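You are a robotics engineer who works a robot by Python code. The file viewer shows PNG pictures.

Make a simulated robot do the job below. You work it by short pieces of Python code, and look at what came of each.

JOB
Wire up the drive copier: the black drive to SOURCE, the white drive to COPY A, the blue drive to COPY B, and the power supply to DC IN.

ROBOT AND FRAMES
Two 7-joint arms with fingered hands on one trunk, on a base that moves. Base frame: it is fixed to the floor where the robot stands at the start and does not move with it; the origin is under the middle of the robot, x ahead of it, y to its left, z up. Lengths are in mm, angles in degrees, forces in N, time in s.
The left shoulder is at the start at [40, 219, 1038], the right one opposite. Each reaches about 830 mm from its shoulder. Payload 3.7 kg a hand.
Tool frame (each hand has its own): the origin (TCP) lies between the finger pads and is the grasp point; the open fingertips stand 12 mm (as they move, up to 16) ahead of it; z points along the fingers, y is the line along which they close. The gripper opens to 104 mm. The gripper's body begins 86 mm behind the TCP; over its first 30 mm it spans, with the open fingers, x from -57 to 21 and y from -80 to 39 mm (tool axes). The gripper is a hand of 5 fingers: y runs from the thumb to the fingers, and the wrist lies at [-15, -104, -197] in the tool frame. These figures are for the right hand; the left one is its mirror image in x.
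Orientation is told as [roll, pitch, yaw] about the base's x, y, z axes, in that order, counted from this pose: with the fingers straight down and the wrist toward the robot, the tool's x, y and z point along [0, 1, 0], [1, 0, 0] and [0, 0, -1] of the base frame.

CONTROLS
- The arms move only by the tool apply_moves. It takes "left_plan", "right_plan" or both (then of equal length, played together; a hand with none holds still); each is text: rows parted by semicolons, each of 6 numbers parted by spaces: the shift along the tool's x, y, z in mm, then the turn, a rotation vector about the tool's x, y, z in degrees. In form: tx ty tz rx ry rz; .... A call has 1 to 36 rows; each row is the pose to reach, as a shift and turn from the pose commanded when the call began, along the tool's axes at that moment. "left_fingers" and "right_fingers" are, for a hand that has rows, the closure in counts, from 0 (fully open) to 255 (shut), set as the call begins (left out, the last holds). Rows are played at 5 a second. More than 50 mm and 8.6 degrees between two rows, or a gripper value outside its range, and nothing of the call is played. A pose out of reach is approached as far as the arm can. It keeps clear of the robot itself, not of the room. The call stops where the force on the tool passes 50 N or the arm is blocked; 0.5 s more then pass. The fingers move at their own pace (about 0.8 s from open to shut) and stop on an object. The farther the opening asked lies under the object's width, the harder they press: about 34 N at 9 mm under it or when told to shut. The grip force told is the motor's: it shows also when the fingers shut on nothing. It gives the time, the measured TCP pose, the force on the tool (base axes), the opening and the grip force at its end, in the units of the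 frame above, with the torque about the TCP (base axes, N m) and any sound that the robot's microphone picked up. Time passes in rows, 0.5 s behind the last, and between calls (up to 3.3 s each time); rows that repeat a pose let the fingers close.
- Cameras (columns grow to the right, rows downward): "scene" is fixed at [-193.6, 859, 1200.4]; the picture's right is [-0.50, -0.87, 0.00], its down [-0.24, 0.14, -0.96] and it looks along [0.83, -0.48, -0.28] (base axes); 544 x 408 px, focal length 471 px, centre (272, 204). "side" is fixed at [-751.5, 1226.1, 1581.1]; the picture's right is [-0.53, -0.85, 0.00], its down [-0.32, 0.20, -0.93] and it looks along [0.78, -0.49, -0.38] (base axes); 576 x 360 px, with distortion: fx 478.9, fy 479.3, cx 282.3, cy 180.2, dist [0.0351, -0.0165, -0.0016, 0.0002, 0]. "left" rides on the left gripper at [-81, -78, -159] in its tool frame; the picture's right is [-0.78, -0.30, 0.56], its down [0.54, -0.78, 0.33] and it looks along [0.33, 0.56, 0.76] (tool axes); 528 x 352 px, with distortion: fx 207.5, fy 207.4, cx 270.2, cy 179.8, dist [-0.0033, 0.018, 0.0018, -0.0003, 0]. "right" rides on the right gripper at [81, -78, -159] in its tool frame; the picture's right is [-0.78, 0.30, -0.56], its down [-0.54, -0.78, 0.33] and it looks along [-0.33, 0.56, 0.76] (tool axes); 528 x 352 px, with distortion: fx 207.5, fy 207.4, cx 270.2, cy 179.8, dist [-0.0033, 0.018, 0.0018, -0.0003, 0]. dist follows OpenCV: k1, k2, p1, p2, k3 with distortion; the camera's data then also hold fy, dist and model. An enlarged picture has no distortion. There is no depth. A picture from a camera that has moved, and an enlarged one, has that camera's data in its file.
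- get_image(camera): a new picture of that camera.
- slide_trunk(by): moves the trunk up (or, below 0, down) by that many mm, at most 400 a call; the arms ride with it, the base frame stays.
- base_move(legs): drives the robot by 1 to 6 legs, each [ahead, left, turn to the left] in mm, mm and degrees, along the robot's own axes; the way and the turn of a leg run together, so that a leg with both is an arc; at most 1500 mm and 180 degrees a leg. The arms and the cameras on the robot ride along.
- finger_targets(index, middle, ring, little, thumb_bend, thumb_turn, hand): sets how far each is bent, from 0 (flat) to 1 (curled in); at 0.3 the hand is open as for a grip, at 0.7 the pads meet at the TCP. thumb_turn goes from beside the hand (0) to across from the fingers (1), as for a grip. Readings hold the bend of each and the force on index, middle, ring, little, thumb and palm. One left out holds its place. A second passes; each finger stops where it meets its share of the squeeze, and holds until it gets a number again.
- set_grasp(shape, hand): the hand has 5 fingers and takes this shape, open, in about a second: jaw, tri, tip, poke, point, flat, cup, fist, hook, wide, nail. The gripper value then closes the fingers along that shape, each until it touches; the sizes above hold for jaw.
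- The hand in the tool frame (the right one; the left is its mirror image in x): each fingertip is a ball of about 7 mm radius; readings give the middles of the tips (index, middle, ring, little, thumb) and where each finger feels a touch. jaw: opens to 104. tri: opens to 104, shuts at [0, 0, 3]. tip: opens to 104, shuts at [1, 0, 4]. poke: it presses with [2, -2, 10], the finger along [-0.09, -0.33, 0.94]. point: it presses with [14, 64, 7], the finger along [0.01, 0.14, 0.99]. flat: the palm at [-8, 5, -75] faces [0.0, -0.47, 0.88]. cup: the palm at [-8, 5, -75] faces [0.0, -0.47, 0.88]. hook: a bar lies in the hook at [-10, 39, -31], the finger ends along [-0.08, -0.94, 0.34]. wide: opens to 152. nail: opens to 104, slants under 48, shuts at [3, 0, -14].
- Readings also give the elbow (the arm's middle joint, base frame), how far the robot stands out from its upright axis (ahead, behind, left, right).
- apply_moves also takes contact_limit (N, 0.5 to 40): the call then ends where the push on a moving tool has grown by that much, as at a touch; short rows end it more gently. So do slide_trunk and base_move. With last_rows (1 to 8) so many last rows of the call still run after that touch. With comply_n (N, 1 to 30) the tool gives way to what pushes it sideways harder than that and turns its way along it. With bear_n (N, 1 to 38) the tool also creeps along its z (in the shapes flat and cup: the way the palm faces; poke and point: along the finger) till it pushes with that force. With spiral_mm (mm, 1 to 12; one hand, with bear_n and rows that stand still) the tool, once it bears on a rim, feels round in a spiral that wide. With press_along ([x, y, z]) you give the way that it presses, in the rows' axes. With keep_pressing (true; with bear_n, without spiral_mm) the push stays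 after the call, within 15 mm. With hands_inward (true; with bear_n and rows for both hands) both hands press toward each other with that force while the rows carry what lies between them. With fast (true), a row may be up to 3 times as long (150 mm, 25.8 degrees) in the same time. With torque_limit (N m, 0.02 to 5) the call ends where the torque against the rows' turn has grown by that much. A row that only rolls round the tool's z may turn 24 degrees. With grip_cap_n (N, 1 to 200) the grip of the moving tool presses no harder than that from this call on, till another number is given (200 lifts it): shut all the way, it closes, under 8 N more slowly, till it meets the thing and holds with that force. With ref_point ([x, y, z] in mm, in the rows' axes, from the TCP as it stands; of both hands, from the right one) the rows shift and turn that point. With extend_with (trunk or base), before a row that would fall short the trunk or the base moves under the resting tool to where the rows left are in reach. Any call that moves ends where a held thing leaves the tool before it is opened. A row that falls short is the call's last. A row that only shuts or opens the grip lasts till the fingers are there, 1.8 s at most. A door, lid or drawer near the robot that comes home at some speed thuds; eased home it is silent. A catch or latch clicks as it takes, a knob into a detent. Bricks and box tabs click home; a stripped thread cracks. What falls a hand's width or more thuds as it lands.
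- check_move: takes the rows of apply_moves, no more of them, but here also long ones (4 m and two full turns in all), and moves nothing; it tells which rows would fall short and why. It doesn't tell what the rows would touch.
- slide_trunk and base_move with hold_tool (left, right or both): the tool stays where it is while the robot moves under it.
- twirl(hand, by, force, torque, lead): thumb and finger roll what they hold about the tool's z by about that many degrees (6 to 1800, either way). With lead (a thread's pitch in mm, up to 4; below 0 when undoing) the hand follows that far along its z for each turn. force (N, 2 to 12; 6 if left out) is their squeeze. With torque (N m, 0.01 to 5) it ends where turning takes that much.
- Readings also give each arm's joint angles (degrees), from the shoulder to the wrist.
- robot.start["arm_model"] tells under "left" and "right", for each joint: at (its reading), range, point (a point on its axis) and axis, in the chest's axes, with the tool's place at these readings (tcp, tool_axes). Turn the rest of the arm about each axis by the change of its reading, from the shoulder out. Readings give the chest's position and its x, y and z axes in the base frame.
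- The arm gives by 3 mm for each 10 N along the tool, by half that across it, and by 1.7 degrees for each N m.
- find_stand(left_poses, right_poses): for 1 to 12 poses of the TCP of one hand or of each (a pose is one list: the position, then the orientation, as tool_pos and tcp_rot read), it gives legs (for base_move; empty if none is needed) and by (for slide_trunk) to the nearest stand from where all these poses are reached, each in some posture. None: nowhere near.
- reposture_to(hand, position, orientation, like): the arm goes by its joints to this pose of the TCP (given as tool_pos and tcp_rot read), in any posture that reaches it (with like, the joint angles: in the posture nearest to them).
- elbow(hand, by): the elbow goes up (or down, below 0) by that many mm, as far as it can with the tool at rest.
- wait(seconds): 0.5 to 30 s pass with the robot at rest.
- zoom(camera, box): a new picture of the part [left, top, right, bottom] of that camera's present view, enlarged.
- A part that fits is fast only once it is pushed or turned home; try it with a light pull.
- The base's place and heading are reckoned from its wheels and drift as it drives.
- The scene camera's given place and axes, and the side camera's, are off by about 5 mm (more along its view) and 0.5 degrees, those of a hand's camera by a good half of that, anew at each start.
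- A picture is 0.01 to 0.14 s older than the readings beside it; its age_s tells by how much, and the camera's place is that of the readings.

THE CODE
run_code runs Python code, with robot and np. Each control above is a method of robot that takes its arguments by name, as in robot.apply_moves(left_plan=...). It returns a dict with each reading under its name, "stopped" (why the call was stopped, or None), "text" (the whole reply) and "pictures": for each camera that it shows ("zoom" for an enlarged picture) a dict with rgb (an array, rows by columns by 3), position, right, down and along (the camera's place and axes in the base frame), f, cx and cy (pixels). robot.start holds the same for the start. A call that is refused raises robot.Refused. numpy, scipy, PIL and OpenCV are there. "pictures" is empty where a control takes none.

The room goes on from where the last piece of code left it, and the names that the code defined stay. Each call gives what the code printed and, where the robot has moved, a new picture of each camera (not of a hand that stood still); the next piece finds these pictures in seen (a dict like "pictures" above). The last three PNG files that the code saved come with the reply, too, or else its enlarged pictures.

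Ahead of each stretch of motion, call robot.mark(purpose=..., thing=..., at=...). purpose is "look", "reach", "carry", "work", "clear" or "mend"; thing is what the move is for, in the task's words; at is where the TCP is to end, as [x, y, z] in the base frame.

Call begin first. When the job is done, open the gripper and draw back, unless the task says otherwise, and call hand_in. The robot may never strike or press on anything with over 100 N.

Request:
begin()

```text
The code runs in /workdir/runs/start0.
time: 0.0
left_tool_pos: [252.8, 391.5, 1131.2]
left_tcp_rot: [-0.2, 0.0, 0.0]
left_contact_force: [-0.3, 0.6, -0.4]
left_torque: [0.0, -0.03, 0.0]
left_finger_gap: 103.5
left_finger_force: 0.0
left_shape: jaw
left_bend: [0.3, 0.3, 0.3, 0.3, 0.3, 0.97]
left_finger forces: [0.0, 0.0, 0.1, 0.0, 0.0, 0.1]
left_fingertips: [[-5.8, 57.9, 2.5], [10.4, 58.9, 3.5], [28.6, 60.2, 0.1], [43.5, 57.3, -19.5], [-0.1, -59.5, 2.6]]
left_joint angles: [50.7, 118.8, -0.3, 115.2, 121.4, -90.6, 21.7]
left_elbow: [-65.0, 496.7, 1150.3]
right_tool_pos: [424.0, 39.8, 1120.1]
right_tcp_rot: [-0.1, 0.1, 0.0]
right_contact_force: [0.3, 0.2, 0.3]
right_torque: [0.01, 0.01, 0.0]
right_finger_gap: 103.7
right_finger_force: 0.0
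right_shape: jaw
right_bend: [0.3, 0.3, 0.3, 0.3, 0.3, 0.97]
right_finger forces: [0.0, 0.0, 0.0, 0.0, 0.1, 0.0]
right_fingertips: [[6.7, 58.0, 3.4], [-10.8, 59.1, 3.8], [-27.9, 59.0, -0.3], [-42.5, 56.8, -19.1], [0.5, -58.1, 2.0]]
right_joint angles: [121.8, 9.3, -73.2, 89.3, -95.5, 105.7, -101.5]
right_elbow: [307.4, -252.1, 1210.2]
trunk travel left (down, up): [-275.0, 196.0]
robot x, y, heading: [3.5, -0.8, 0.0]
stands out: [500.0, 410.0, 575.0, 314.0]
chest position: [-0.6, 2.1, 1037.3]
chest axes: [[1.0, 0.0, 0.0], [0.0, 1.0, -0.0019], [0.0, 0.0019, 1.0]]
at 0 s; pictures: scene, right, left, side
```

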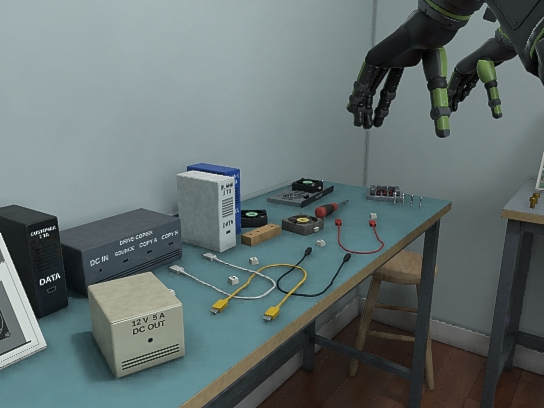

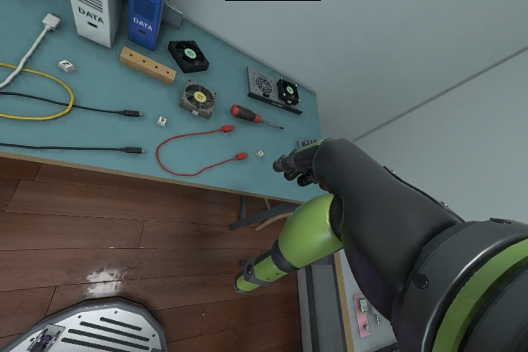

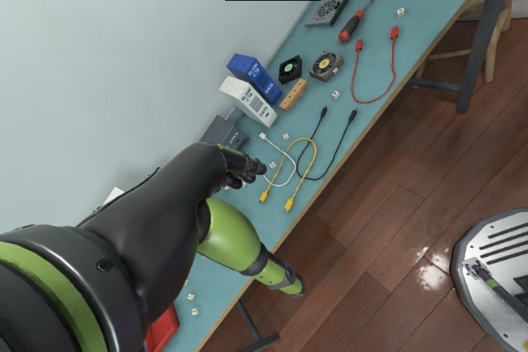

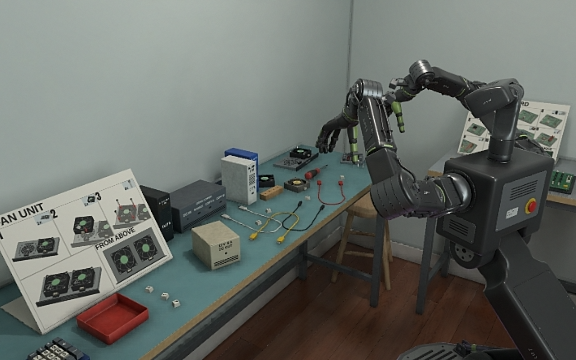

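```python
import numpy as np, cv2
from PIL import Image
print(robot.start.keys())
for k,v in robot.start['pictures'].items():
    print(k,{a:(b if a!='rgb' else b.shape) for a,b in v.items()})
print(robot.start['arm_model'])
z=robot.zoom(camera='scene',box=[0,180,200,330])
z=robot.zoom(camera='scene',box=[150,150,300,262])
z=robot.zoom(camera='scene',box=[160,230,360,340])
print({a:(b if a!='rgb' else b.shape) for a,b in z['pictures']['zoom'].items()})
```

```text
dict_keys(['stopped', 'text', 'time', 'left_tool_pos', 'left_tcp_rot', 'left_contact_force', 'left_torque', 'left_finger_gap', 'left_finger_force', 'left_shape', 'left_bend', 'left_finger forces', 'left_fingertips', 'left_joint angles', 'left_elbow', 'right_tool_pos', 'right_tcp_rot', 'right_contact_force', 'right_torque', 'right_finger_gap', 'right_finger_force', 'right_shape', 'right_bend', 'right_finger forces', 'right_fingertips', 'right_joint angles', 'right_elbow', 'trunk travel left (down, up)', 'robot x, y, heading', 'stands out', 'chest position', 'chest axes', 'pictures', 'arm_model'])
scene {'position': array([-193.6,  859. , 1200.4]), 'right': array([-0.5006, -0.8657,  0.    ]), 'down': array([-0.2399,  0.1387, -0.9608]), 'along': array([ 0.8318, -0.481 , -0.2771]), 'f': 471.1, 'cx': 272.0, 'cy': 204.0, 'age_s': 0.063, 'rgb': (408, 544, 3)}
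right {'position': array([ 345.6,  120. , 1278.6]), 'right': array([ 0.2951, -0.7757,  0.5579]), 'down': array([-0.7771, -0.5346, -0.3322]), 'along': array([ 0.5559, -0.3356, -0.7605]), 'f': 207.5, 'cx': 270.2, 'cy': 179.8, 'fy': 207.4, 'dist': array([-0.0033,  0.018 ,  0.0018, -0.0003,  0.    ]), 'model': 'radial', 'age_s': 0.043, 'rgb': (352, 528, 3)}
left {'position': array([ 174.4,  311.7, 1288.6]), 'right': array([-0.2956, -0.7768, -0.556 ]), 'down': array([-0.777 ,  0.5341, -0.3331]), 'along': array([ 0.5557,  0.3335, -0.7615]), 'f': 207.5, 'cx': 270.2, 'cy': 179.8, 'fy': 207.4, 'dist': array([-0.0033,  0.018 ,  0.0018, -0.0003,  0.    ]), 'model': 'radial', 'age_s': 0.021, 'rgb': (352, 528, 3)}
side {'position': array([-751.5, 1226.1, 1581.1]), 'right': array([-0.5346, -0.8451,  0.    ]), 'down': array([-0.3211,  0.2031, -0.925 ]), 'along': array([ 0.7817, -0.4945, -0.38  ]), 'f': 478.9, 'cx': 282.3, 'cy': 180.2, 'fy': 479.3, 'dist': array([ 0.0351, -0.0165, -0.0016,  0.0002,  0.    ]), 'model': 'radial', 'age_s': 0.103, 'rgb': (360, 576, 3)}
{'left': {'at': [50.72, 118.8, -0.34, 115.22, 121.44, -90.62, 21.74], 'range': [[-66.0, 170.0], [-23.0, 147.0], [-147.0, 147.0], [2.0, 144.0], [-164.0, 164.0], [-115.0, 115.0], [-172.0, 172.0]], 'point': [[40.0, 148.6, 0.9], [40.0, 217.1, 1.0], [4.6, 300.5, 30.2], [-65.5, 494.9, 113.7], [2.1, 475.9, 178.9], [148.5, 401.9, 291.7], [181.6, 402.0, 247.8]], 'axis': [[0.0, -1.0, -0.0019], [0.6331, -0.0015, 0.7741], [0.3729, -0.8757, -0.3067], [0.6745, 0.4828, -0.5585], [-0.7353, 0.3719, -0.5666], [-0.2957, -0.9283, -0.2256], [-0.6018, -0.0024, 0.7986]], 'slides': [False, False, False, False, False, False, False], 'tcp': [252.9, 387.5, 94.4], 'tool_axes': [[0.0, 1.0, 0.0029], [1.0, 0.0, 0.0], [0.0, 0.0029, -1.0]]}, 'right': {'at':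 [121.85, 9.29, -73.24, 89.29, -95.49, 105.74, -101.47], 'range': [[-66.0, 170.0], [-23.0, 147.0], [-147.0, 147.0], [2.0, 144.0], [-164.0, 164.0], [-115.0, 115.0], [-172.0, 172.0]], 'point': [[40.0, -152.6, 0.3], [40.0, -221.1, 0.2], [119.8, -236.6, 49.7], [305.5, -253.8, 171.8], [321.3, -169.0, 213.5], [319.3, 18.6, 280.1], [352.4, 18.7, 236.2]], 'axis': [[0.0, -1.0, -0.0019], [0.5276, 0.0016, -0.8495], [0.8383, -0.1625, 0.5204], [-0.5448, -0.2861, 0.7883], [-0.0104, 0.9422, 0.3348], [-0.7826, 0.2007, -0.5893], [0.6019, 0.0025, -0.7986]], 'slides': [False, False, False, False, False, False, False], 'tcp': [423.7, 34.2, 83.0], 'tool_axes': [[0.0001, 1.0, 0.0032], [1.0, -0.0001, 0.0001], [0.0001, 0.0032, -1.0]]}}
{'position': array([-193.6,  859. , 1200.4]), 'right': array([-0.5006, -0.8657,  0.    ]), 'down': array([-0.2399,  0.1387, -0.9608]), 'along': array([ 0.8318, -0.481 , -0.2771]), 'f': 1281.5, 'cx': 304.6, 'cy': -16.3, 'age_s': 0.063, 'rgb': (408, 544, 3)}
at 0 s; pictures: 002_zoom.png, 003_zoom.png, 004_zoom.png
```

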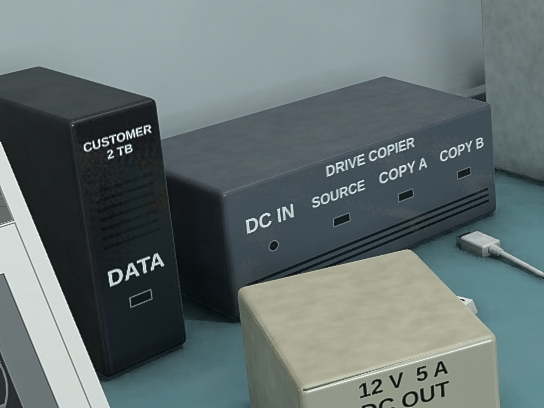

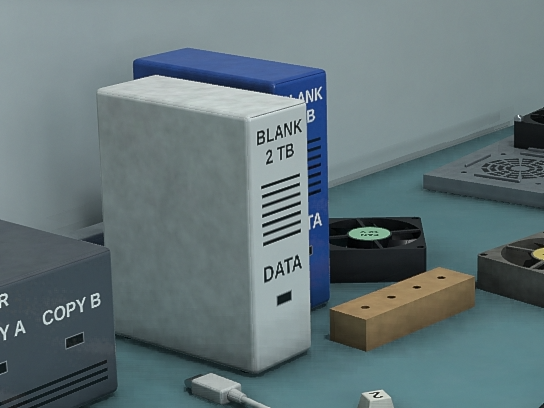

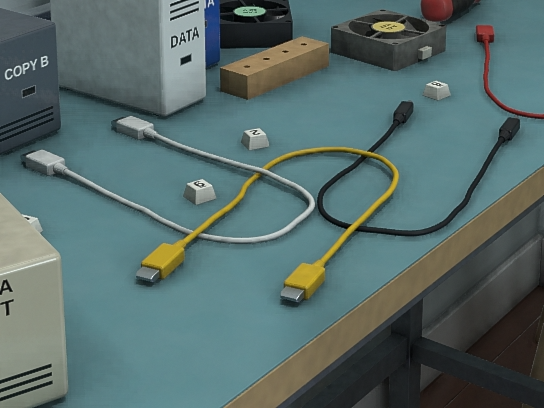

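```python
def Z(cam,box,name=None):
    z=robot.zoom(camera=cam,box=box)['pictures']['zoom']
    if name: Image.fromarray(z['rgb']).save(name)
    return z
def sheet(zs,name,cols=2):
    h=max(z['rgb'].shape[0] for z in zs); w=max(z['rgb'].shape[1] for z in zs)
    rows=(len(zs)+cols-1)//cols
    S=np.zeros((rows*h,cols*w,3),np.uint8)
    for i,z in enumerate(zs):
        a=z['rgb']; S[(i//cols)*h:(i//cols)*h+a.shape[0],(i%cols)*w:(i%cols)*w+a.shape[1]]=a
    Image.fromarray(S).save(name)
zs=[Z('scene',[160,240,240,300]),Z('scene',[200,280,290,340]),Z('scene',[285,225,365,285]),Z('scene',[320,200,400,260])]
sheet(zs,'a.png')
zs=[Z('scene',[80,230,160,290]),Z('scene',[120,215,200,275]),Z('scene',[10,240,90,300]),Z('scene',[90,290,210,380])]
sheet(zs,'b.png')
zs=[Z('right',[0,0,135,90]),Z('right',[90,90,210,170]),Z('right',[180,100,300,180]),Z('right',[60,0,195,90])]
sheet(zs,'c.png')
```

```text
at 0 s; pictures: a.png, b.png, c.png
```

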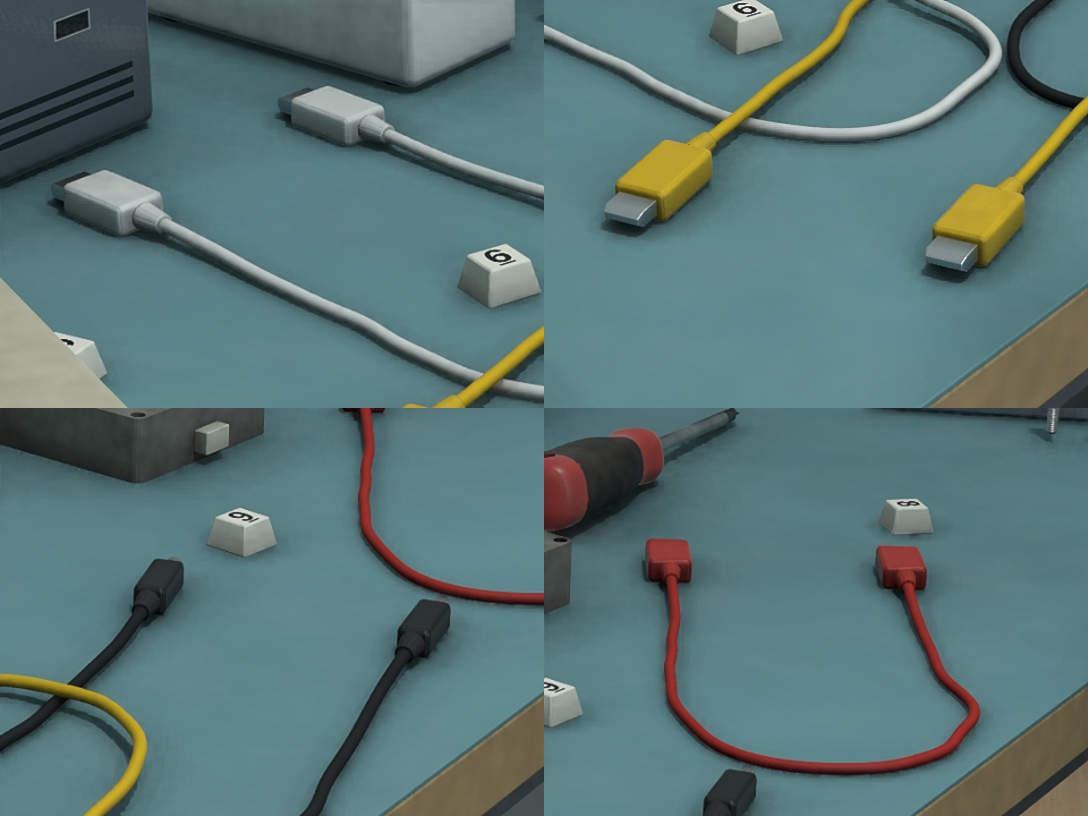

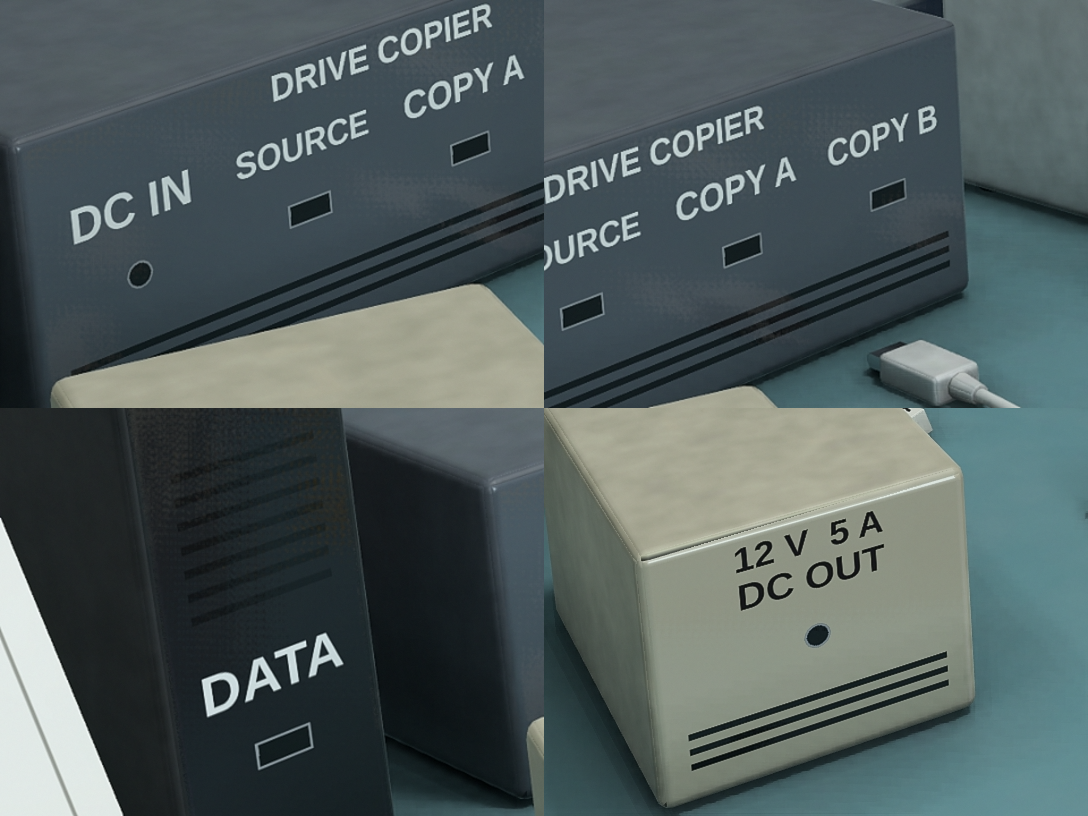

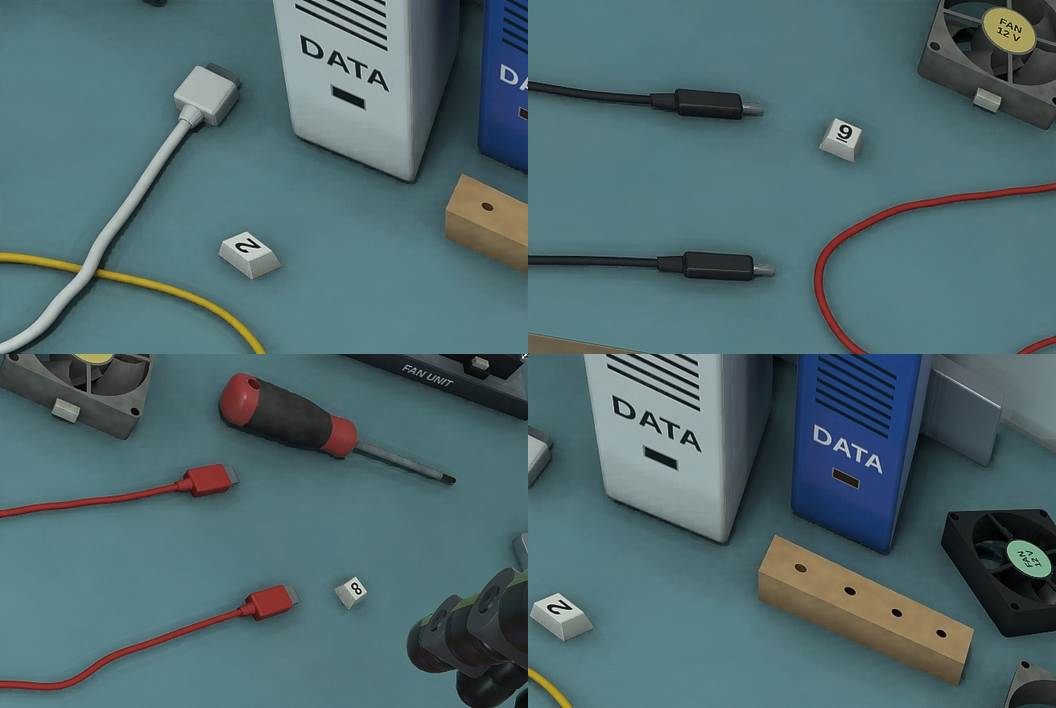

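```python
from scipy.spatial.transform import Rotation as Rot
def ray(p,u,v):
    fx=p['f']; fy=p.get('fy',fx)
    if 'dist' in p and p['dist'] is not None:
        K=np.array([[fx,0,p['cx']],[0,fy,p['cy']],[0,0,1.]])
        x,y=cv2.undistortPoints(np.array([[[u,v]]],float),K,np.array(p['dist'],float))[0,0]
    else: x=(u-p['cx'])/fx; y=(v-p['cy'])/fy
    d=np.array(p['along'])+x*np.array(p['right'])+y*np.array(p['down'])
    return np.array(p['position'],float),d/np.linalg.norm(d)
def proj(p,X):
    X=np.atleast_2d(np.array(X,float))-np.array(p['position'])
    c=np.stack([X@p['right'],X@p['down'],X@p['along']],1)
    fx=p['f']; fy=p.get('fy',fx)
    if 'dist' in p and p['dist'] is not None:
        K=np.array([[fx,0,p['cx']],[0,fy,p['cy']],[0,0,1.]])
        return cv2.projectPoints(c,np.zeros(3),np.zeros(3),K,np.array(p['dist'],float))[0][:,0]
    return np.stack([p['cx']+fx*c[:,0]/c[:,2],p['cy']+fy*c[:,1]/c[:,2]],1)
def tri(*obs):
    A=np.zeros((3,3));b=np.zeros(3);rs=[]
    for p,u,v in obs:
        o,d=ray(p,u,v); M=np.eye(3)-np.outer(d,d); A+=M; b+=M@o; rs.append((o,M))
    X=np.linalg.solve(A,b)
    return X,[round(float(np.linalg.norm(M@(X-o))),1) for o,M in rs]
def onz(p,u,v,z):
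    o,d=ray(p,u,v); return o+d*(z-o[2])/d[2]
def onplane(p,u,v,P,n):
    o,d=ray(p,u,v); return o+d*((np.array(P)-o)@n)/(d@n)
np.set_printoptions(precision=1,suppress=True)
P0=robot.start['pictures']
zs=[Z('left',[200,40,335,130]),Z('left',[235,115,370,205]),Z('left',[300,0,435,90]),Z('left',[180,100,270,160])]
sheet(zs,'a.png'); ZL=zs
zs=[Z('side',[120,160,240,235]),Z('side',[170,205,290,280]),Z('side',[200,140,320,215]),Z('side',[230,180,350,255])]
sheet(zs,'b.png'); ZS=zs
print([z['rgb'].shape for z in ZL+ZS])
```

```text
[(354, 528, 3), (354, 528, 3), (354, 528, 3), (354, 528, 3), (358, 576, 3), (358, 576, 3), (358, 576, 3), (358, 576, 3)]
at 0 s; pictures: a.png, b.png
```

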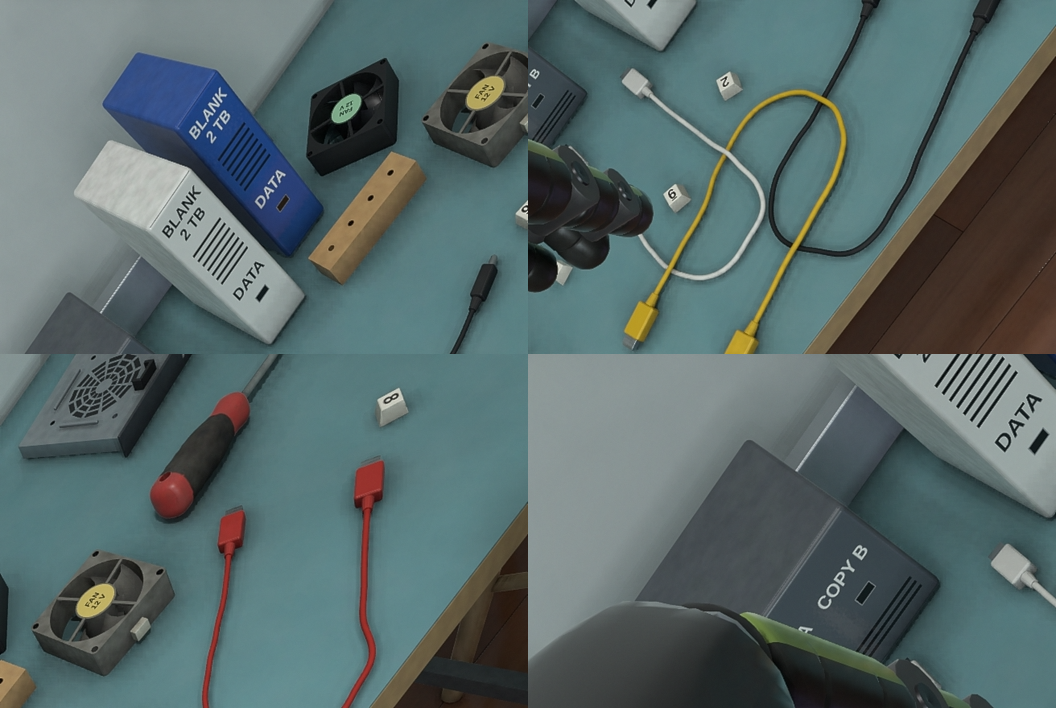

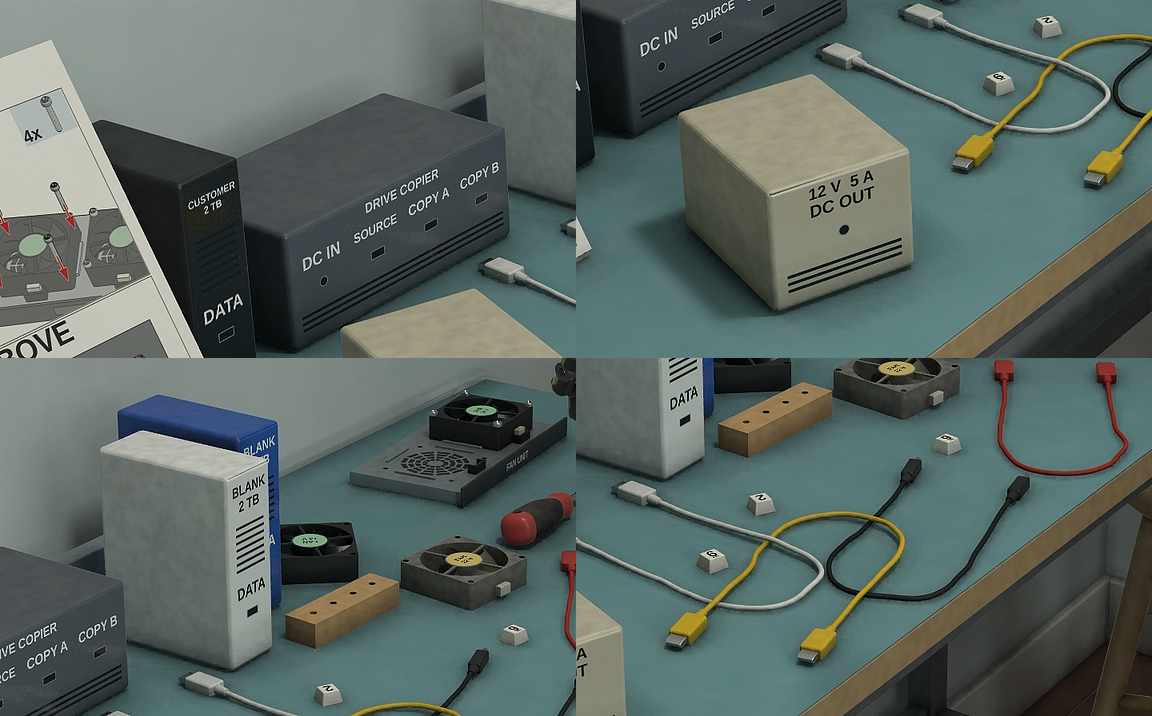

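```python
S1=Z('scene',[160,240,240,300]);S2=Z('scene',[200,280,290,340]);S3=Z('scene',[285,225,365,285]);S4=Z('scene',[320,200,400,260])
B1=Z('scene',[80,230,160,290]);B2=Z('scene',[120,215,200,275]);B3=Z('scene',[10,240,90,300]);B4=Z('scene',[90,290,210,380])
S5=Z('scene',[150,150,300,262]);S6=Z('scene',[160,230,360,340])
R1=Z('right',[0,0,135,90]);R2=Z('right',[90,90,210,170]);R3=Z('right',[180,100,300,180]);R4=Z('right',[60,0,195,90])
for z in (S1,S2,S3,S4,B1,B2,B3,B4,S5,S6): z['cam']='scene'
for z in (R1,R2,R3,R4): z['cam']='right'
for z in ZL: z['cam']='left'
for z in ZS: z['cam']='side'
OBS={
'key6':[(S1,498,257),(ZL[1],146,195),(ZS[1],422,77)],
'key2':[(S6,255,132),(R1,246,245),(ZL[1],196,82),(ZS[1],471,20)],
'key9':[(S3,243,108),(R2,317,132),(ZS[2],514,271)],
'key8':[(S4,364,95),(R3,356,234),(ZL[2],391,44)],
'wDATA':[(S5,284,297),(R1,348,97),(ZL[0],262,294),(ZS[2],252,253)],
'bDATA':[(R4,318,124),(ZL[0],283,202)],
'copyB':[(B2,344,194),(ZL[3],337,239),(ZS[0],481,198)],
'copyA':[(B1,470,148),(ZS[0],431,225)],
'src':[(B1,310,209),(ZS[0],377,253)],
'dcin':[(B1,140,274),(ZS[0],324,281)],
'kDATA':[(B3,284,338),(ZS[0],226,334)],
'dcout':[(B4,273,227),(ZS[1],268,229)],
'h1':[(S5,367,307),(R4,272,214),(ZL[0],331,248),(ZS[2],313,255)],
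'h4':[(S5,441,277),(R4,413,279),(ZL[0],390,173),(ZS[2],372,225)],
'wcorner':[(S5,252,376),(ZL[0],None,None)][:1]+[(ZL[0],303,297)][:0],
}
del OBS['wcorner']
for k,o in OBS.items(): print(k,*tri(*o))
sheet([S5,S6],'a.png')
```

```text
key6 [569.6 497.8 807.5] [6.2, 0.7, 5.7]
key2 [637.3 417.9 807. ] [5.1, 3.6, 2.2, 7.9]
key9 [655.2 228.2 805.4] [5.5, 2.4, 7.6]
key8 [759.8 -27.  802.4] [4.1, 2.0, 2.8]
wDATA [730.6 432.6 841.8] [6.0, 4.0, 2.5, 8.3]
bDATA [818.2 383.  835.5] [1.8, 1.8]
copyB [719.1 570.8 843.6] [6.9, 1.4, 6.6]
copyA [621.2 648.5 876.9] [2.0, 2.0]
src [608.6 695.  872.9] [1.3, 1.3]
dcin [590.5 741.3 871.7] [1.1, 1.1]
kDATA [562.2 821.  867. ] [0.8, 0.8]
dcout [328.7 731.8 875.3] [0.3, 0.3]
h1 [747.4 366.3 818.2] [5.2, 3.7, 2.2, 8.1]
h4 [775.1 292.8 817.9] [6.3, 3.5, 2.6, 8.7]
at 0 s; pictures: a.png
```

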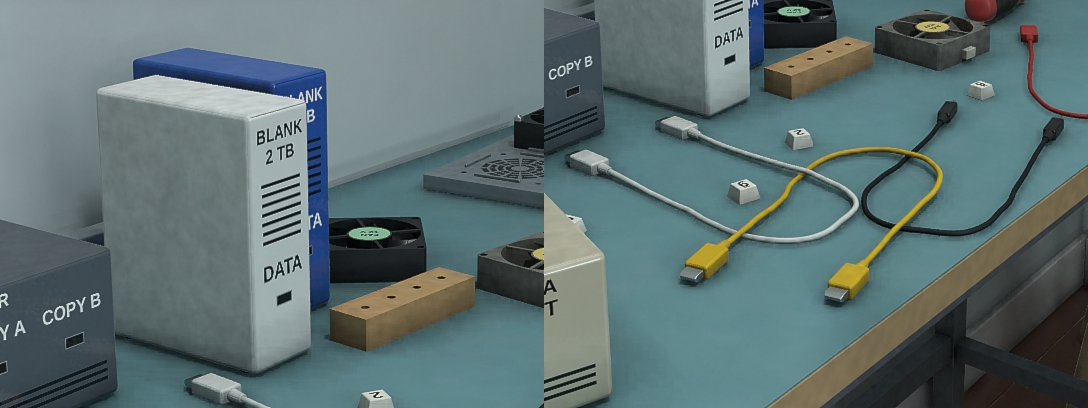

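```python
from scipy.optimize import least_squares
CAMS=['scene','side','left','right']
CORR={c:np.zeros(6) for c in CAMS}
def fix(p,corr=None):
    c=(CORR if corr is None else corr)[p['cam']]
    A=np.array([p['right'],p['down'],p['along']],float).T
    U,_,Vt=np.linalg.svd(A);A=U@Vt
    q=dict(p); q['position']=np.array(p['position'],float)+A@c[:3]
    A2=A@Rot.from_rotvec(np.radians(c[3:])).as_matrix()
    q['right'],q['down'],q['along']=A2.T
    return q
SIG={'scene':[4,4,7,.4,.4,.4],'side':[4,4,7,.4,.4,.4],'left':[2.2,2.2,3.5,.25,.25,.25],'right':[2.2,2.2,3.5,.25,.25,.25]}
def BA(OBS,extra=None,verbose=True):
    keys=list(OBS)
    X0=np.array([tri(*[(fix(p),u,v) for p,u,v in OBS[k]])[0] for k in keys])
    def res(x):
        corr={c:x[6*i:6*i+6] for i,c in enumerate(CAMS)}
        X=dict(zip(keys,x[24:].reshape(-1,3)))
        r=[corr[c]/np.array(SIG[c]) for c in CAMS]
        cache={}
        for k in keys:
            for p,u,v in OBS[k]:
                if id(p) not in cache: cache[id(p)]=fix(p,corr)
                q=cache[id(p)]
                dist=np.linalg.norm(X[k]-q['position'])
                s=np.hypot(1.5,0.4*p['f']/dist)
                r.append((proj(q,X[k])[0]-[u,v])/s)
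        if extra: r.append(np.array(extra(X),float))
        return np.concatenate(r)
    x0=np.concatenate([CORR[c] for c in CAMS]+[X0.ravel()])
    s=least_squares(res,x0,loss='soft_l1',f_scale=2.0,x_scale='jac')
    for i,c in enumerate(CAMS): CORR[c]=s.x[6*i:6*i+6]
    X=dict(zip(keys,s.x[24:].reshape(-1,3)))
    if verbose:
        for c in CAMS: print(c,np.round(CORR[c],2).tolist())
        for k in keys: print(k,X[k],[np.round(proj(fix(p),X[k])[0]-[u,v],1).tolist() for p,u,v in OBS[k]])
    return X
def ex1(X):
    r=[(X[k][2]-X['key2'][2])/0.5 for k in ('key6','key9','key8')]+[(X['h1'][2]-X['h4'][2])/.5]
    r+=[(X[k][2]-X['copyB'][2])/0.5 for k in ('copyA','src','dcin')]
    r+=[(X['kDATA'][2]-X['wDATA'][2])/3,(X['bDATA'][2]-X['wDATA'][2])/3]
    return r
X=BA(OBS,ex1)
for c in CAMS: P0[c]['cam']=c
```

```text
scene [0.37, -1.5, 4.09, -0.01, 0.35, 0.04]
side [-0.31, 0.69, -4.02, 0.15, -0.19, -0.02]
left [-0.11, -0.98, -0.59, 0.14, 0.0, 0.03]
right [-1.13, 0.54, 0.14, -0.01, -0.1, -0.22]
key6 [571.9 496.5 809.3] [[0.3, -0.0], [-1.4, -0.1], [0.5, 0.0]]
key2 [636.1 417.3 809.4] [[-0.5, 0.3], [0.1, 0.1], [0.8, -0.0], [-0.4, 0.2]]
key9 [651.6 229.5 809.3] [[-0.2, -0.2], [-0.1, 0.3], [0.1, -0.1]]
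key8 [750.3 -24.2 809.3] [[0.5, 0.1], [0.0, -0.6], [-0.2, 0.0]]
wDATA [728.9 432.  844.4] [[0.1, 0.4], [-0.2, -0.1], [-0.0, -0.5], [0.0, -0.2]]
bDATA [805.4 379.2 845.2] [[0.2, 0.1], [-0.2, 0.3]]
copyB [723.3 569.  844.3] [[-0.0, -0.3], [0.1, 0.2], [-0.0, 0.0]]
copyA [699.7 621.7 844.3] [[0.2, 0.2], [-0.4, -0.1]]
src [677.1 674.2 844.3] [[-0.2, 0.2], [0.3, -0.4]]
dcin [654.8 724.7 844.3] [[0.3, 0.2], [-0.4, -0.1]]
kDATA [614.2 811.2 844.4] [[0.0, -0.1], [-0.0, 0.2]]
dcout [381.5 713.4 844.5] [[-0.1, -0.4], [0.1, 0.7]]
h1 [745.1 366.  821.2] [[-1.1, -0.3], [-0.1, 0.3], [0.6, 0.2], [0.5, -0.3]]
h4 [772.5 292.8 821.2] [[0.3, -0.0], [-0.3, -0.1], [0.2, -0.5], [-0.3, 0.2]]
at 0 s; pictures: none, as the robot has not moved
```

```python
def ortho(pics,z,x0,x1,y0,y1,s=1.0,grid=50):
    # image: up = +x, left = +y
    xs=np.arange(x1,x0,-1/s); ys=np.arange(y1,y0,-1/s)
    G=np.stack(np.meshgrid(xs,ys,indexing='ij'),-1); W=np.concatenate([G,np.full(G.shape[:2]+(1,),z)],-1).reshape(-1,3)
    out=np.zeros(G.shape[:2]+(3,),np.uint8)
    for p in pics:
        q=fix(p); uv=proj(q,W).reshape(G.shape).astype(np.float32)
        im=cv2.remap(p['rgb'],uv[...,0],uv[...,1],cv2.INTER_CUBIC)
        h,w=p['rgb'].shape[:2]
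        m=(uv[...,0]>=0)&(uv[...,0]<w-1)&(uv[...,1]>=0)&(uv[...,1]<h-1)&(((W-q['position'])@q['along']).reshape(G.shape[:2])>0)
        out[m]=im[m]
    out=np.ascontiguousarray(out)
    if grid:
        ov=out.copy()
        for x in np.arange(np.ceil(x0/grid)*grid,x1,grid):
            r=int(round((x1-x)*s)); cv2.line(ov,(0,r),(out.shape[1],r),(255,255,255),1); cv2.putText(out,str(int(x)),(2,r-2),0,0.4,(255,255,0),1);cv2.putText(ov,str(int(x)),(2,r-2),0,0.4,(255,255,0),1)
        for y in np.arange(np.ceil(y0/grid)*grid,y1,grid):
            c=int(round((y1-y)*s)); cv2.line(ov,(c,0),(c,out.shape[0]),(255,255,255),1); cv2.putText(out,str(int(y)),(c+2,12),0,0.4,(255,255,0),1);cv2.putText(ov,str(int(y)),(c+2,12),0,0.4,(255,255,0),1)
        out=cv2.addWeighted(out,.75,ov,.25,0)
    return out
def Z(cam,box,name=None):
    z=robot.zoom(camera=cam,box=[int(round(b)) for b in box])['pictures']['zoom']; z['cam']=cam
    if name: Image.fromarray(z['rgb']).save(name)
    return z
def tiles(cam,l,t,r,b,w,h):
    out=[]
    for y in range(t,b,h-4):
        for x in range(l,r,w-4):
            H,Wd=P0[cam]['rgb'].shape[:2]
            x0=min(x,Wd-w);y0=min(y,H-h)
            out.append(Z(cam,[x0,y0,x0+w,y0+h]))
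    return out
TS=tiles('scene',0,180,420,400,136,102)
TL=tiles('left',150,0,440,300,132,88)
Image.fromarray(ortho([P0['scene']]+TS,802,250,950,-100,1000,1.2)).save('a.png')
Image.fromarray(ortho([P0['left']]+TL,802,250,950,-100,1000,1.2)).save('b.png')
```

```text
at 0 s; pictures: a.png, b.png
```

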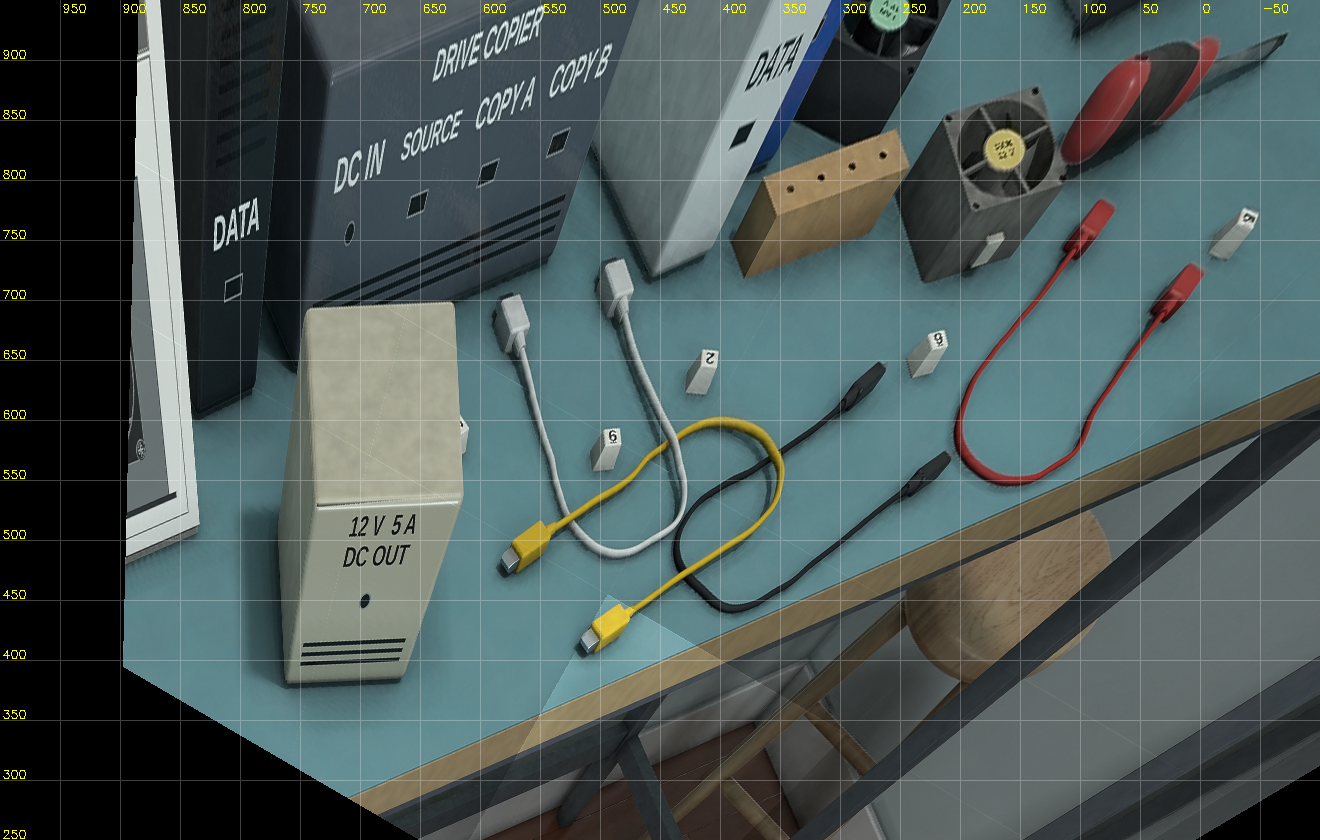

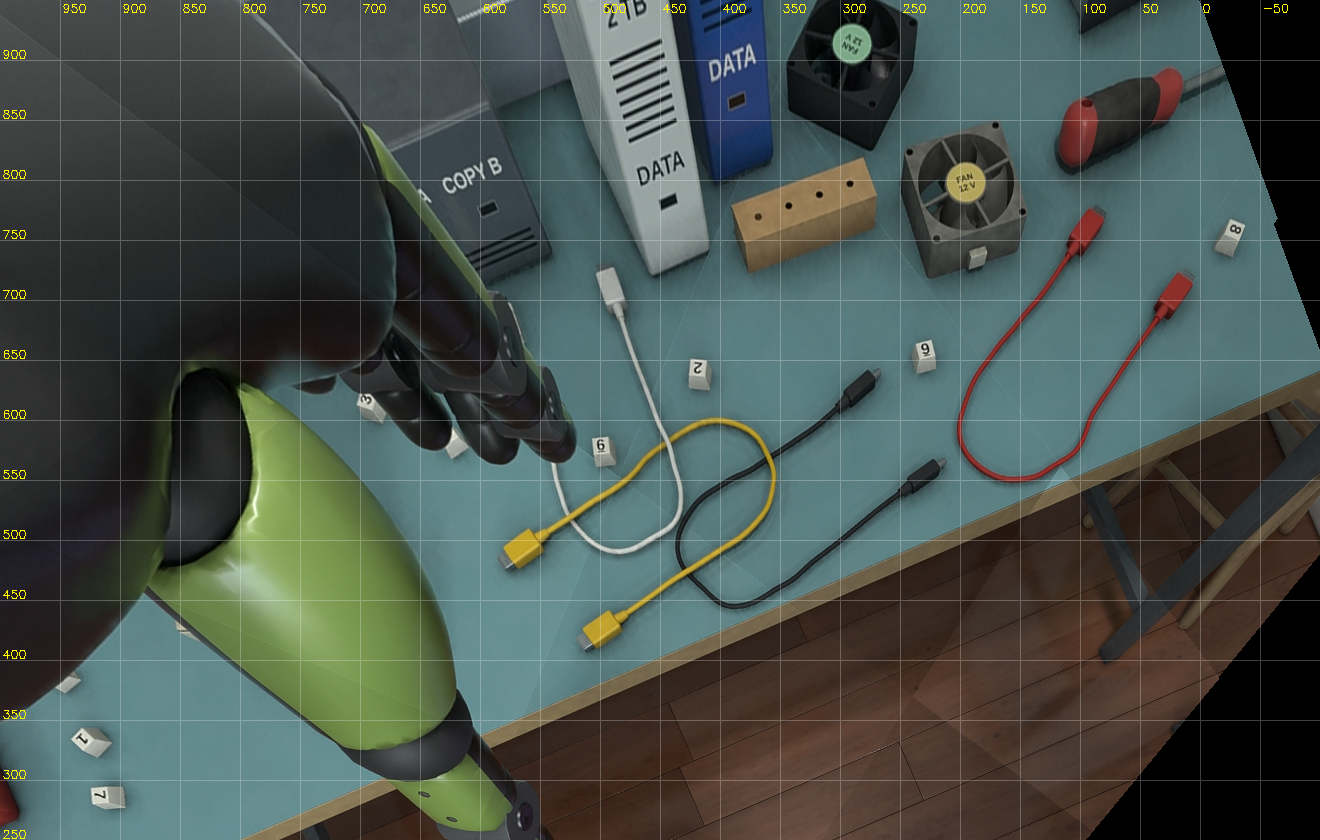

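```python
d=X['dcin']-X['copyB']; print(np.degrees(np.arctan2(d[1],d[0]))-90, np.linalg.norm(d)/3)
YA=Z('scene',[200,295,236,322]);YB=Z('scene',[255,300,291,327]);YC=Z('left',[246,182,291,212]);YD=Z('left',[270,190,315,220])
WA=Z('scene',[162,256,198,283]);WB=Z('right',[32,6,77,36])
print(YA['f'],YC['f'])
sheet([YA,YB,YC,YD],'a.png')
sheet([WA,WB,Z('right',[115,98,160,128]),Z('right',[115,135,160,165])],'b.png')
sheet([Z('scene',[110,247,146,274]),Z('scene',[88,255,124,282]),Z('right',[62,8,107,38]),Z('right',[125,14,170,44])],'c.png')
```

```text
23.75207906129735 56.6889809680326
7119.6 2437.7
at 0 s; pictures: a.png, b.png, c.png
```

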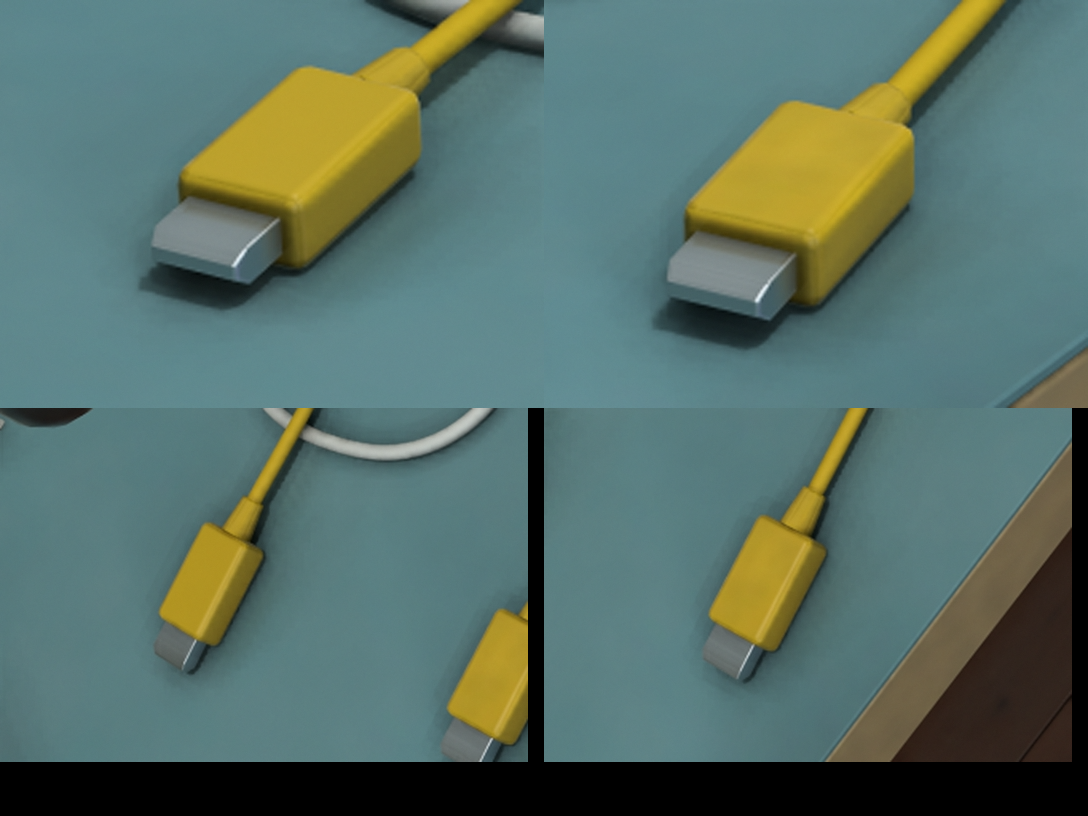

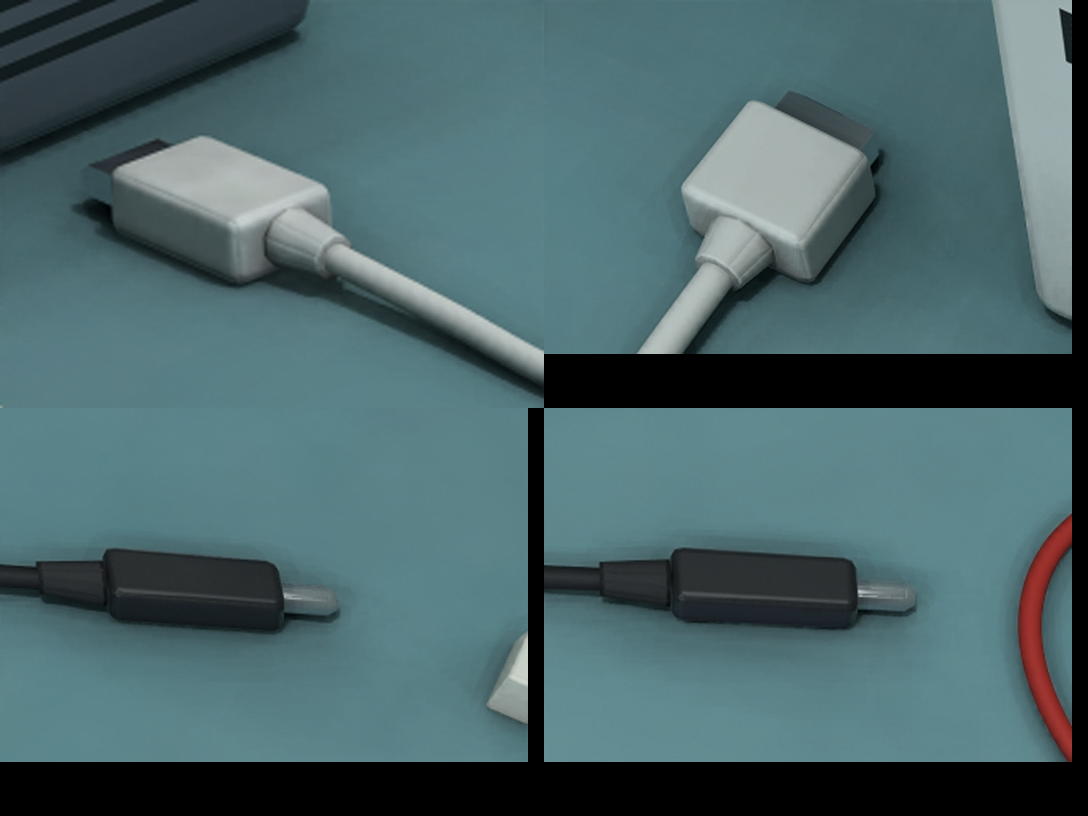

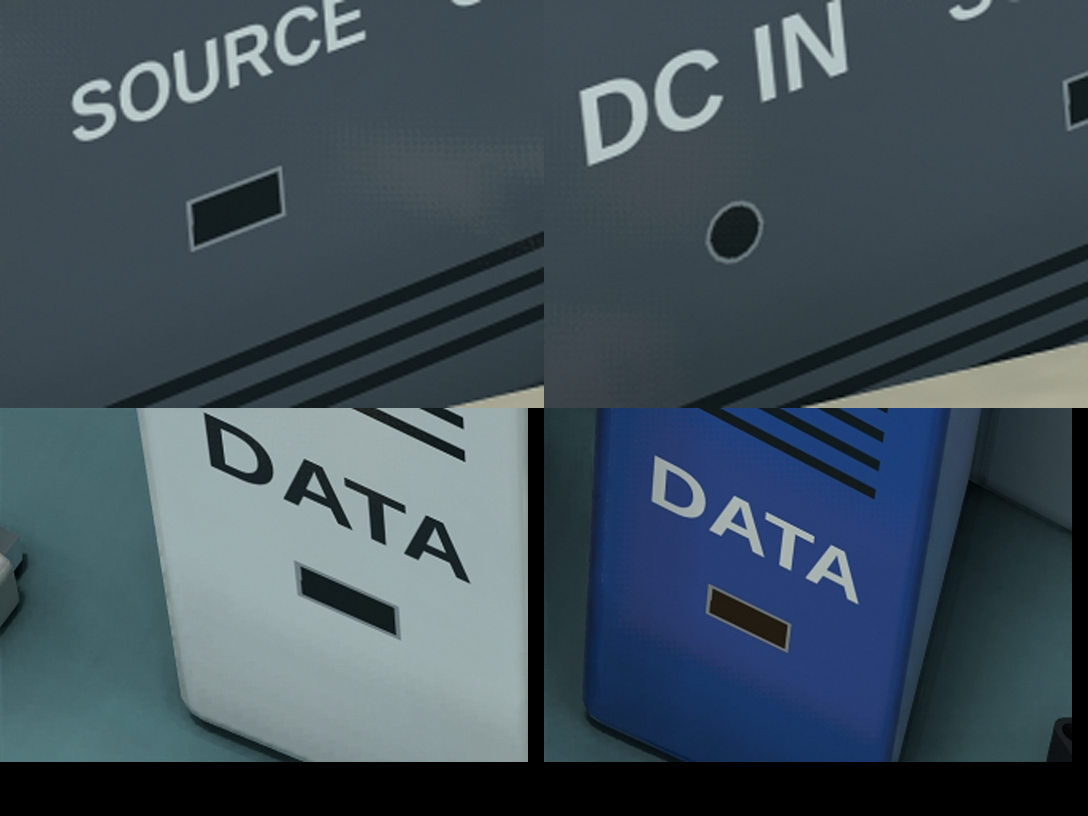

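```python
TH=np.radians(23.7); EA=np.array([np.cos(TH),np.sin(TH),0]); EB=np.array([-np.sin(TH),np.cos(TH),0]); EZ=np.array([0,0,1.])
RB=np.stack([EA,EB,EZ],1)
tob=lambda P: np.array(P,float)@RB
frb=lambda P: np.array(P,float)@RB.T
def T(*obs): return tri(*[(fix(p),u,v) for p,u,v in obs])
for k in X: print(k,tob(X[k]))
c=[T((YA,300,64),(YC,205,112)),T((YA,422,92),(YC,265,140)),T((YA,295,203),(YC,214,225)),T((YA,177,172),(YC,159,197)),T((YA,243,284),(YC,187,263))]
for a in c: print(tob(a[0]),a[1])
c=[a[0] for a in c]
print('w',np.linalg.norm(c[0]-c[1]),np.linalg.norm(c[2]-c[3]),'l',np.linalg.norm(c[1]-c[2]),np.linalg.norm(c[0]-c[3]))
# height from the vertical front edge
n=np.cross(EZ,c[2]-c[3]);n/=np.linalg.norm(n)
for uv in [(295,203),(298,272),(188,197),(280,220),(283,255)]: print(uv,onplane(fix(YA),*uv,c[2],n))
PS=Z('scene',[110,247,146,274]);PD=Z('scene',[88,255,124,282])
for uv in [(187,202),(283,166),(286,214),(191,252)]: print('src',tob(onplane(fix(PS),*uv,X['src'],EA)))
for uv in [(191,200),(191,264),(162,238),(219,224)]: print('dc',tob(onplane(fix(PD),*uv,X['dcin'],EA)))
# housings
DV=Z('scene',[0,180,200,330]);
print('copier',[tob(onplane(fix(DV),*uv,X['src'],EA)) for uv in [(222,192),(490,101),(496,213)]])
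print('black',[tob(onplane(fix(DV),*uv,X['kDATA'],EA)) for uv in [(73,121),(155,99),(186,343),(103,378)]])
print('white',[tob(onplane(fix(S5),*uv,X['wDATA'],EA)) for uv in [(248,118),(306,101),(311,350),(254,377)]])
print('blue',[tob(onplane(fix(ZL[0]),*uv,X['bDATA'],EA)) for uv in [(180,125),(218,70),(324,213),(290,257)]])
print('psu bottom',[tob(onz(fix(B4),*uv,799.5)) for uv in [(120,400),(430,303),(8,215)]])
```

```text
key6 [723.2 224.8 809.3]
key2 [750.2 126.5 809.4]
key9 [688.9 -51.7 809.3]
key8 [ 677.3 -323.8  809.3]
wDATA [841.1 102.5 844.4]
bDATA [889.9  23.5 845.2]
copyB [891.  230.3 844.3]
copyA [890.6 288.  844.3]
src [891.  345.2 844.3]
dcin [890.9 400.3 844.3]
kDATA [888.5 495.9 844.4]
dcout [636.1 499.9 844.5]
h1 [829.4  35.6 821.2]
h4 [825.  -42.4 821.2]
[685.7 305.5 808.9] [0.2, 0.2]
[668.5 301.2 807.1] [2.0, 2.0]
[666.1 326.5 805.2] [1.4, 1.4]
[682.3 330.4 807.1] [0.5, 0.5]
[665.4 338.4 802.3] [0.8, 0.8]
w 17.781201686054633 16.781441604641916 l 25.44946496589324 25.15600519294868
(295, 203) [479.6 567.4 806. ]
(298, 272) [479.5 567.3 797.3]
(188, 197) [490.6 575.8 803.9]
(280, 220) [481.2 568.6 803.4]
(283, 255) [481.  568.5 799.1]
src [891.  352.2 847.5]
src [891.  337.4 847.4]
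src [891.  337.6 840.9]
src [891.  352.3 840.7]
dc [890.9 399.8 848.3]
dc [890.9 400.8 840.2]
dc [890.9 404.3 844.9]
dc [890.9 396.4 843.9]
copier [array([891. , 432.8, 893.5]), array([891. , 199.3, 894.8]), array([891. , 199.6, 800.2])]
black [array([888.5, 520.3, 965.9]), array([888.5, 470.4, 966.3]), array([888.5, 471.1, 803.2]), array([888.5, 525.5, 803.4])]
white [array([841.1, 130.5, 964.8]), array([841.1,  77.5, 965.4]), array([841.1,  77.9, 801.6]), array([841.1, 132.4, 800.9])]
blue [array([889.9,  46.5, 964.4]), array([889.9,  -3.3, 964.4]), array([889.9,   0.5, 801.1]), array([889.9,  50.9, 803.5])]
psu bottom [array([658.5, 542.6, 799.5]), array([619.8, 454. , 799.5]), array([773.7, 502.8, 799.5])]
at 0 s; pictures: 075_zoom.png, 076_zoom.png, 077_zoom.png
```

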